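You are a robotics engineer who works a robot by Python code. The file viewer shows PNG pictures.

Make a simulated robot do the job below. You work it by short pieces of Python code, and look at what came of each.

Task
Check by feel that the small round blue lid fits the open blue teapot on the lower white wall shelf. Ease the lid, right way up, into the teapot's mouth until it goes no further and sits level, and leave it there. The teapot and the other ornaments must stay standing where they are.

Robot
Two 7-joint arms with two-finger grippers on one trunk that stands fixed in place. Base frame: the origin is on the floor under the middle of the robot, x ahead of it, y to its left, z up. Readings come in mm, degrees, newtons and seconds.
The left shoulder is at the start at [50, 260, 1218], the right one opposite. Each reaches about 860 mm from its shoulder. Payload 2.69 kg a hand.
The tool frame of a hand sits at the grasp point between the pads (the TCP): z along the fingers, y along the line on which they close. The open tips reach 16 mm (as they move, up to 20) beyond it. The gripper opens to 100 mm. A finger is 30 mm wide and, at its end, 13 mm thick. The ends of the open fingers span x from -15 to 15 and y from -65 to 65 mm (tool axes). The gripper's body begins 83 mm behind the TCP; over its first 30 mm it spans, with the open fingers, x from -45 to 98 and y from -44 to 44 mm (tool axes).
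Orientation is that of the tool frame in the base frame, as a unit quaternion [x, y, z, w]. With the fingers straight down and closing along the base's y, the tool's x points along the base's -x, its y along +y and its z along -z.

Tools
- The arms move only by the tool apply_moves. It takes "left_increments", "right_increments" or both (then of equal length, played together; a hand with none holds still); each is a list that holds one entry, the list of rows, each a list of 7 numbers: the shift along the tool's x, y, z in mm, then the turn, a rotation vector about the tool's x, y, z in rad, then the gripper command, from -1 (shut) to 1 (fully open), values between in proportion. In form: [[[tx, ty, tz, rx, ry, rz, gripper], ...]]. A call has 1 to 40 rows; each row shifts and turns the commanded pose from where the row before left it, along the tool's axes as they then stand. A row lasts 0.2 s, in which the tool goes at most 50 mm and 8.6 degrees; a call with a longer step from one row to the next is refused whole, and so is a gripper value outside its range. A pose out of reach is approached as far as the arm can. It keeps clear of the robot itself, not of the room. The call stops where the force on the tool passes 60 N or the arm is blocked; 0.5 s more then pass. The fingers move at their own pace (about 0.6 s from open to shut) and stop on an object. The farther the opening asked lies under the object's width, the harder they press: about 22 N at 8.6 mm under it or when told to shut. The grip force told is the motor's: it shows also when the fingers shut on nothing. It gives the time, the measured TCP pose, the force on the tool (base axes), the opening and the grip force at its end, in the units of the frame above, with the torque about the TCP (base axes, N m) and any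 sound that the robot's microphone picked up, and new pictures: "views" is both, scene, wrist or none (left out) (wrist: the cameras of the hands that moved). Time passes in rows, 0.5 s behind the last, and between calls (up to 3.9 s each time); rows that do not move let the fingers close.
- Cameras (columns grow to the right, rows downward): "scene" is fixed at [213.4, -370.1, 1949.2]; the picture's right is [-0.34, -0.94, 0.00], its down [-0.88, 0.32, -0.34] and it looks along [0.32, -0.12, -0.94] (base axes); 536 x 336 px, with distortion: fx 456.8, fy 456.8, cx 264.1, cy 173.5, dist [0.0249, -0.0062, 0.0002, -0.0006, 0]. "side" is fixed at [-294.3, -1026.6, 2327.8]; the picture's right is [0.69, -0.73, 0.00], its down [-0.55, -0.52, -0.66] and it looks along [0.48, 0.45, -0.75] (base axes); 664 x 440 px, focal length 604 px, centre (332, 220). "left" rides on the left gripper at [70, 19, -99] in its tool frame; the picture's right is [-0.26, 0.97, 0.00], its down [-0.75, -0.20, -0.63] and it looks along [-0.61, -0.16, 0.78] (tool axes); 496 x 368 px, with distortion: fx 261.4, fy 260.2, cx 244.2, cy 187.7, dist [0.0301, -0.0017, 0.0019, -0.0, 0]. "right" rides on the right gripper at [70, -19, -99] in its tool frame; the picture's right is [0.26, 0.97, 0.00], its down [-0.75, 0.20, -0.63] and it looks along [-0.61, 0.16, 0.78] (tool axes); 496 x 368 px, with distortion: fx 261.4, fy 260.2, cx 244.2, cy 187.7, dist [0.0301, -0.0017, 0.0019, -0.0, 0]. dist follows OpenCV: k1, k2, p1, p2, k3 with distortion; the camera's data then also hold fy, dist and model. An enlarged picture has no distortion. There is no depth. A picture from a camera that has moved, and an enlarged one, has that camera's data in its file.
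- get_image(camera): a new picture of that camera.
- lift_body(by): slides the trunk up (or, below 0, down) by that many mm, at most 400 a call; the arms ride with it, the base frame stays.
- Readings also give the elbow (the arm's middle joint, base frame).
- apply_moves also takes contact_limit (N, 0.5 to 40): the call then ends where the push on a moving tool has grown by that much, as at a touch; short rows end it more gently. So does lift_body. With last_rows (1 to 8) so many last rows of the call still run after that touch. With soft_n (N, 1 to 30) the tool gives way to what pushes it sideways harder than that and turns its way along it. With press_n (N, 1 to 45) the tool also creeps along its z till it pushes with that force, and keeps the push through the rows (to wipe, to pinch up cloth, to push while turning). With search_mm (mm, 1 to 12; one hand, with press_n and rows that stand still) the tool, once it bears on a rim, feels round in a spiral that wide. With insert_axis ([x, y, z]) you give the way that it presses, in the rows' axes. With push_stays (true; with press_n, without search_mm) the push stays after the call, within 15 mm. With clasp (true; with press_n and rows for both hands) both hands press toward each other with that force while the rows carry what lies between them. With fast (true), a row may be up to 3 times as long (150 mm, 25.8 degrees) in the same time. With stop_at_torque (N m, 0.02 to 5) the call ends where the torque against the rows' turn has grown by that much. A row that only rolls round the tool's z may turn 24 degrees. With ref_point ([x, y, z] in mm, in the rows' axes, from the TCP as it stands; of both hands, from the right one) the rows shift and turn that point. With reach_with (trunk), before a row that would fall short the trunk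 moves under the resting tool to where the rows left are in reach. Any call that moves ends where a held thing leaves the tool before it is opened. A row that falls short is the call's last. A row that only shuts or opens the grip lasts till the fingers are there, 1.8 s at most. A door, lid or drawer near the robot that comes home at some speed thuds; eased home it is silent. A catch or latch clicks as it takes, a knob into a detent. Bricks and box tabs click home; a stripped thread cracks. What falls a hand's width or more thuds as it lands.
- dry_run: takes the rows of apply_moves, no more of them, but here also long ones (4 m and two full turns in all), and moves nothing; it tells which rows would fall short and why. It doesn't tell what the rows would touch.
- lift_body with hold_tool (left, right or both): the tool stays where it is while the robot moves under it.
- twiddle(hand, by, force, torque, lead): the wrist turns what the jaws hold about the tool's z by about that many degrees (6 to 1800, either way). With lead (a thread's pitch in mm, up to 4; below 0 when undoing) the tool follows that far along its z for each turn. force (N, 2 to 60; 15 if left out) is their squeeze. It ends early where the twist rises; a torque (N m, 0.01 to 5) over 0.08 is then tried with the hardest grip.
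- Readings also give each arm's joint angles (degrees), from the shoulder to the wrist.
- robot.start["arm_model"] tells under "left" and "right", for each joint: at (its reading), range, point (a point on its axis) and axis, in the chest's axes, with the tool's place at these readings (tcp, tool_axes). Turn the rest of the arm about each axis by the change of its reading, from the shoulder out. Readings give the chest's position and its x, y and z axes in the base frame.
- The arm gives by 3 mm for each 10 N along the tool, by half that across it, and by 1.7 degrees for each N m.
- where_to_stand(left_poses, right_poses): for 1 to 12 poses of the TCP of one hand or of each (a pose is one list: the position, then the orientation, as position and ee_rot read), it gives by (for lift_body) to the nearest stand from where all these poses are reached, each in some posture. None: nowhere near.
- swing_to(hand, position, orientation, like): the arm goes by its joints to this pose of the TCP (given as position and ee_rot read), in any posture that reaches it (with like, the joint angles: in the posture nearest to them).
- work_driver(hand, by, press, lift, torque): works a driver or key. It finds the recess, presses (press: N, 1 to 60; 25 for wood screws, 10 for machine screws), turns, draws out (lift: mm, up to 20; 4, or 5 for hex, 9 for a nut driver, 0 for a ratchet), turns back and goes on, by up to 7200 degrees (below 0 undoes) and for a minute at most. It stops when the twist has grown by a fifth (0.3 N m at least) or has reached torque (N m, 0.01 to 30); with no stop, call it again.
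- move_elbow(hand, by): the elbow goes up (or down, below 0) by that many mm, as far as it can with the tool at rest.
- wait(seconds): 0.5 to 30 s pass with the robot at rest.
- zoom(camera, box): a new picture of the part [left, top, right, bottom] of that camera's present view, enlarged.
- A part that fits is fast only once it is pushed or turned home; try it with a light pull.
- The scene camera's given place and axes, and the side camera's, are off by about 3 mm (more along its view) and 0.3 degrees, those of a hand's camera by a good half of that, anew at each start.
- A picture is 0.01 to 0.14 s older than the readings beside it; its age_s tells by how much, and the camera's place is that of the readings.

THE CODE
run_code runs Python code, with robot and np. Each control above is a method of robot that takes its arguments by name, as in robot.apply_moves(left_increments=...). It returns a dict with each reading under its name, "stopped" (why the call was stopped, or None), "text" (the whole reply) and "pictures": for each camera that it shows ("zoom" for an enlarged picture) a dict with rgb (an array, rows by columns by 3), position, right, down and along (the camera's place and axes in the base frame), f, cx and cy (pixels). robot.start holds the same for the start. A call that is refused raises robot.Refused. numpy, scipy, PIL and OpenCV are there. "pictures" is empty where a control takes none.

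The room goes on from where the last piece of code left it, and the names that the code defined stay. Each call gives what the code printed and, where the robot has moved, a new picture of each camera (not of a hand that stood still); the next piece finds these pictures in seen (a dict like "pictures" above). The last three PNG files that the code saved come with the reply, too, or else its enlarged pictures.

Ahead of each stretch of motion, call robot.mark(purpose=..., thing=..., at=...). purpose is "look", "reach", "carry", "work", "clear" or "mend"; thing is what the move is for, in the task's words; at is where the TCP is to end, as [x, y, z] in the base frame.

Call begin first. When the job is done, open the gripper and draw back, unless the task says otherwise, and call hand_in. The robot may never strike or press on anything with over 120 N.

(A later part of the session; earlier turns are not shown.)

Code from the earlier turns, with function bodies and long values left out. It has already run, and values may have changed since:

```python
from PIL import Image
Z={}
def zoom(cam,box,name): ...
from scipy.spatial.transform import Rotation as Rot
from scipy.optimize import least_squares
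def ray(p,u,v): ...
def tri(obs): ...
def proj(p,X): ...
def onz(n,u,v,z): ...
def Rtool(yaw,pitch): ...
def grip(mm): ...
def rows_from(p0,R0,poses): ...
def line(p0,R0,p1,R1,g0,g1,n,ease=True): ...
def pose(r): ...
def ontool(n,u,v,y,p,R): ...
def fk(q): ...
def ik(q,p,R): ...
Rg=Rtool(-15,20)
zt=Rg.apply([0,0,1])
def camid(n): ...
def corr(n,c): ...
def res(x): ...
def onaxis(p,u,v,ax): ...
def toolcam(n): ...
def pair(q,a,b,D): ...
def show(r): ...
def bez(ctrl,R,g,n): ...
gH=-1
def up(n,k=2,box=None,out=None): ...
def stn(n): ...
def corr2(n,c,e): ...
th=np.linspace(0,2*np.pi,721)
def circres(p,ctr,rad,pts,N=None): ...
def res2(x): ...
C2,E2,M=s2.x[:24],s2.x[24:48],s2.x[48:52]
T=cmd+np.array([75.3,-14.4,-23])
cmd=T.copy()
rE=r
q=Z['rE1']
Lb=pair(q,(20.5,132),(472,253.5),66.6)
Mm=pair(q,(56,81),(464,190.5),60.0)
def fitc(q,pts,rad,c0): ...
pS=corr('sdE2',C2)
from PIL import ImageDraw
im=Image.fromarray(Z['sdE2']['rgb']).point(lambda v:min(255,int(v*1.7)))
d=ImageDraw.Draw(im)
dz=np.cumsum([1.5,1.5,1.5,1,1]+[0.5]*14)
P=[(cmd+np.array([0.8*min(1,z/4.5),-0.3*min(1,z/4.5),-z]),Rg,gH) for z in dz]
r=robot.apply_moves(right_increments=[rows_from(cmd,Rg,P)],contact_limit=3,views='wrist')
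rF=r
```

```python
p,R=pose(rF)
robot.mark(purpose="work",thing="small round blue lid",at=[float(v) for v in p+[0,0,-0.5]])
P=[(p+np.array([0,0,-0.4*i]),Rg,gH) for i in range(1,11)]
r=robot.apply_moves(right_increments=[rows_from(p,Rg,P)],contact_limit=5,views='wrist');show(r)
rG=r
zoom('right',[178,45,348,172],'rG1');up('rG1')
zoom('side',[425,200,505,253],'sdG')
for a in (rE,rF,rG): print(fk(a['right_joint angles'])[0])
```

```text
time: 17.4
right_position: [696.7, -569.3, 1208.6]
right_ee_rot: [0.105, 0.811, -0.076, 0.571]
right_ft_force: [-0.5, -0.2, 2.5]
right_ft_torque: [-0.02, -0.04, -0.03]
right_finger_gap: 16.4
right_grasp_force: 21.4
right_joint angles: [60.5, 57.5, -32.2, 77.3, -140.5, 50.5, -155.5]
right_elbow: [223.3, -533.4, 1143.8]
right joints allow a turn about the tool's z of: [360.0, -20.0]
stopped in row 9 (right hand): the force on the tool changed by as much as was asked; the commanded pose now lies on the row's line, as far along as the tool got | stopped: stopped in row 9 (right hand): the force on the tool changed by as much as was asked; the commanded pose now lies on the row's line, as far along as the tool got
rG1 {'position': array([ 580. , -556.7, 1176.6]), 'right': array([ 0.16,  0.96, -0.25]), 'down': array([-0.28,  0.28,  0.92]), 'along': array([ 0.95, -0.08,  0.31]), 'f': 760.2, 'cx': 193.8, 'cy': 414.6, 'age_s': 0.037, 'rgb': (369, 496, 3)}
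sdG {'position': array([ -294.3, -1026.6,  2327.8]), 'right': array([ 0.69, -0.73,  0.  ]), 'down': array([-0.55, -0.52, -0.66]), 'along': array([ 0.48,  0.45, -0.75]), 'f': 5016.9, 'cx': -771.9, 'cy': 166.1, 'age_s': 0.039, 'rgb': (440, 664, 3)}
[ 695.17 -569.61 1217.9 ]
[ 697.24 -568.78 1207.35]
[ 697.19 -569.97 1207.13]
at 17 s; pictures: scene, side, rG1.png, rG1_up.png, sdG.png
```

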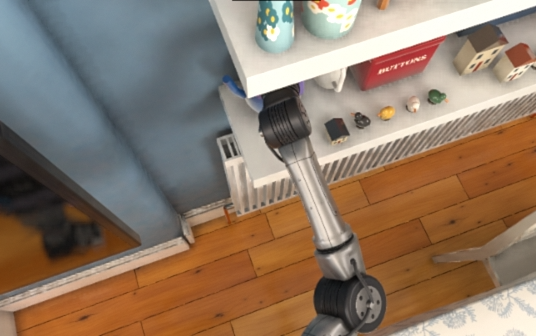

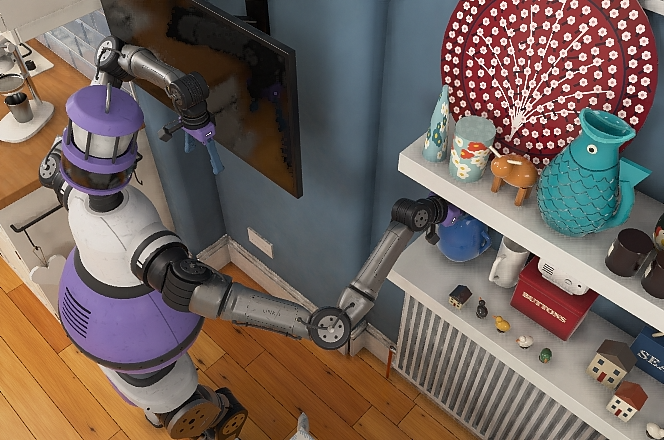

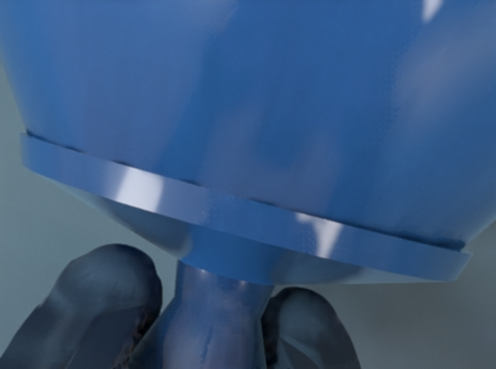

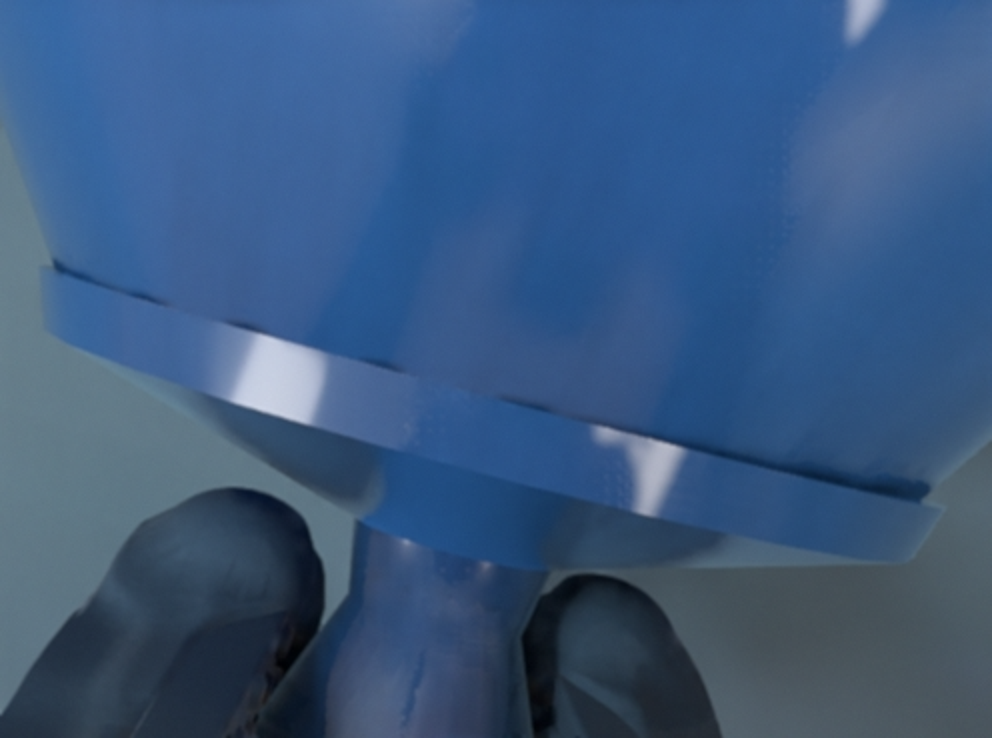

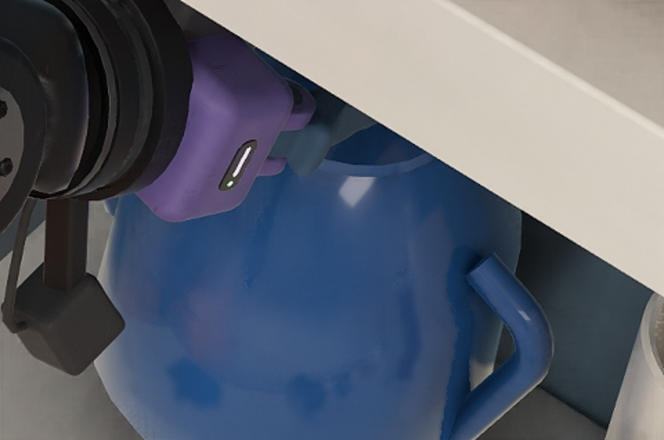

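```python
p,R=pose(rG)
B=p+np.array([-190,51,45.])
robot.mark(purpose="clear",thing="small round blue lid",at=[float(v) for v in B])
P=bez([p,p-100*zt,B],Rg,0,11)
P=[(a,b,grip(60)+(1-grip(60))*min(1,(i+1)/8)) for i,(a,b,_) in enumerate(P)]
r=robot.apply_moves(right_increments=[[[0,0,0,0,0,0,grip(60)]]+rows_from(p,Rg,P)],views='wrist');show(r)
rH=r
u,v=proj(r['pictures']['right'],M[:3])[0];print(u,v)
zoom('right',[int(u-48),max(0,int(v-32)),int(u+48),max(0,int(v-32))+72],'rH1');up('rH1')
zoom('side',[390,180,530,310],'sdH')
zoom('side',[415,185,515,270],'sdH3')
```

```text
time: 20.9
right_position: [507.1, -518.8, 1251.5]
right_ee_rot: [0.106, 0.81, -0.077, 0.571]
right_ft_force: [-0.1, 0.2, 1.3]
right_ft_torque: [0.0, -0.02, 0.01]
right_finger_gap: 99.5
right_grasp_force: 0.1
right_joint angles: [43.1, 101.1, -29.1, 120.8, -130.1, 48.4, -121.3]
right_elbow: [24.9, -584.8, 1270.7]
right joints allow a turn about the tool's z of: [300.0, -110.0] | stopped: None
246.2259449919439 59.90493415884225
rH1 {'position': array([ 388.1, -506.7, 1219.7]), 'right': array([ 0.17,  0.96, -0.25]), 'down': array([-0.28,  0.28,  0.92]), 'along': array([ 0.95, -0.08,  0.31]), 'f': 1351.7, 'cx': 238.8, 'cy': 828.6, 'age_s': 0.044, 'rgb': (369, 496, 3)}
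sdH {'position': array([ -294.3, -1026.6,  2327.8]), 'right': array([ 0.69, -0.73,  0.  ]), 'down': array([-0.55, -0.52, -0.66]), 'along': array([ 0.48,  0.45, -0.75]), 'f': 2045.8, 'cx': -101.2, 'cy': 135.4, 'age_s': 0.046, 'rgb': (440, 664, 3)}
sdH3 {'position': array([ -294.3, -1026.6,  2327.8]), 'right': array([ 0.69, -0.73,  0.  ]), 'down': array([-0.55, -0.52, -0.66]), 'along': array([ 0.48,  0.45, -0.75]), 'f': 3128.9, 'cx': -356.5, 'cy': 181.2, 'age_s': 0.046, 'rgb': (440, 664, 3)}
at 21 s; pictures: scene, right, side, rH1_up.png, sdH.png, sdH3.png
```

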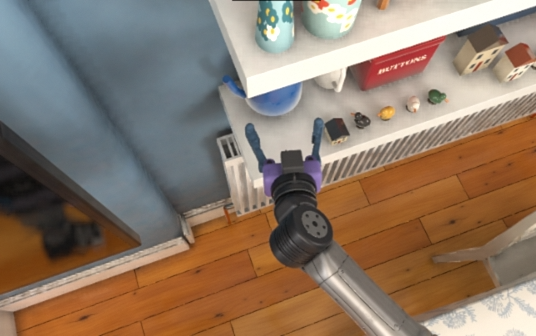

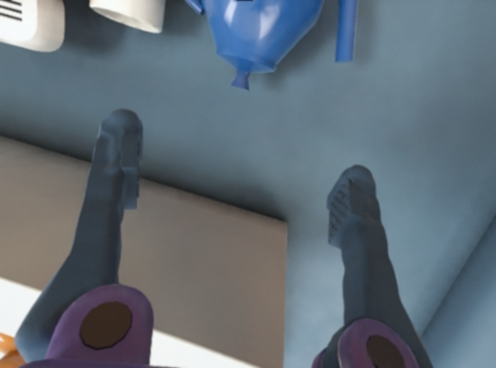

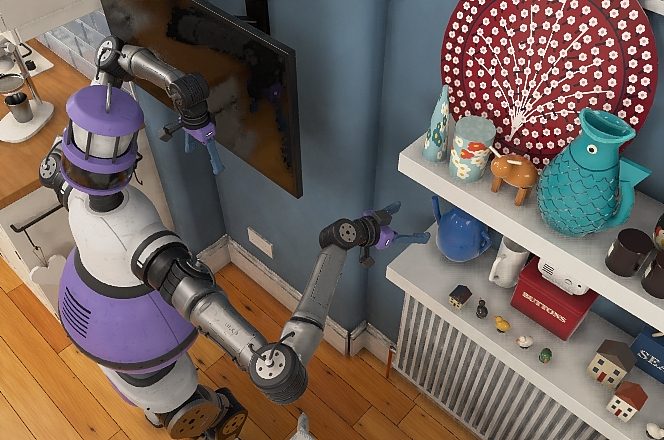

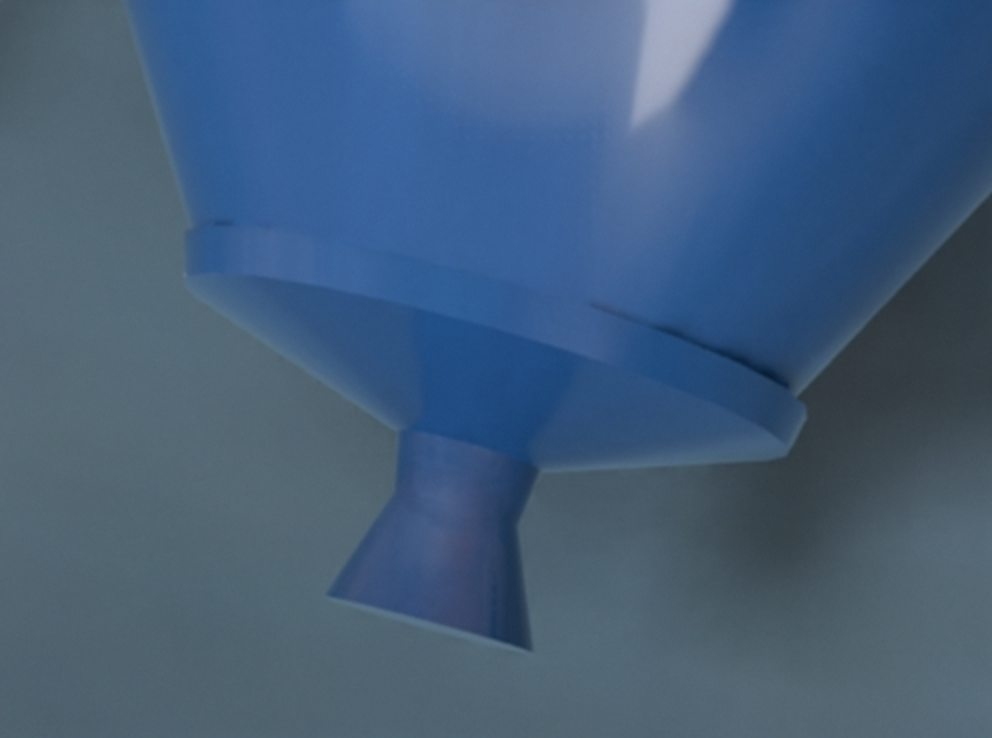

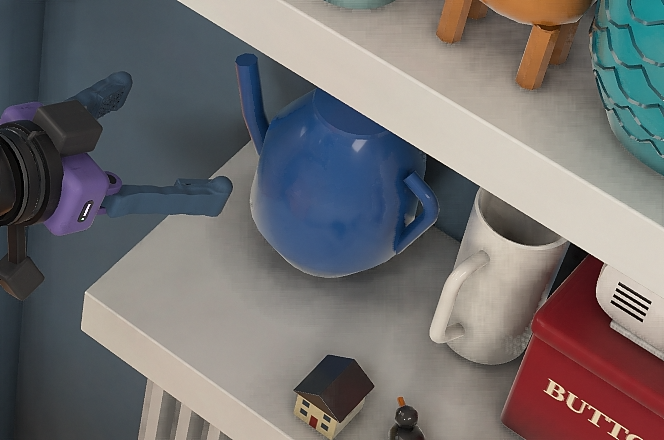

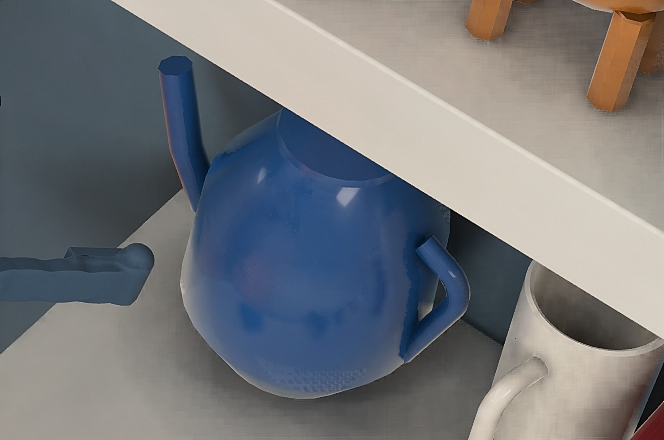

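```python
q=corr('rH1',C2)
print(fitc(q,[(u/2,v/2) for u,v in [(184,282),(230,273),(300,281),(400,304),(500,330),(600,361),(700,398),(770,432),(787,455)]],33.1,M[:3]+[0,0,3]),M)
print(onaxis(q,164,297.5,M),onaxis(q,267,326,M))
```

```text
(array([ 698.95, -568.4 , 1181.84,    0.09,    0.19]), np.float64(0.502482660490356)) [ 696.21 -568.15 1179.17   29.98]
(np.float64(-11.1), np.float64(1207.9)) (np.float64(12.0), np.float64(1207.9))
at 21 s; pictures: none, as the robot has not moved
```

Request:
hand_in()

```text
Handed in.
```

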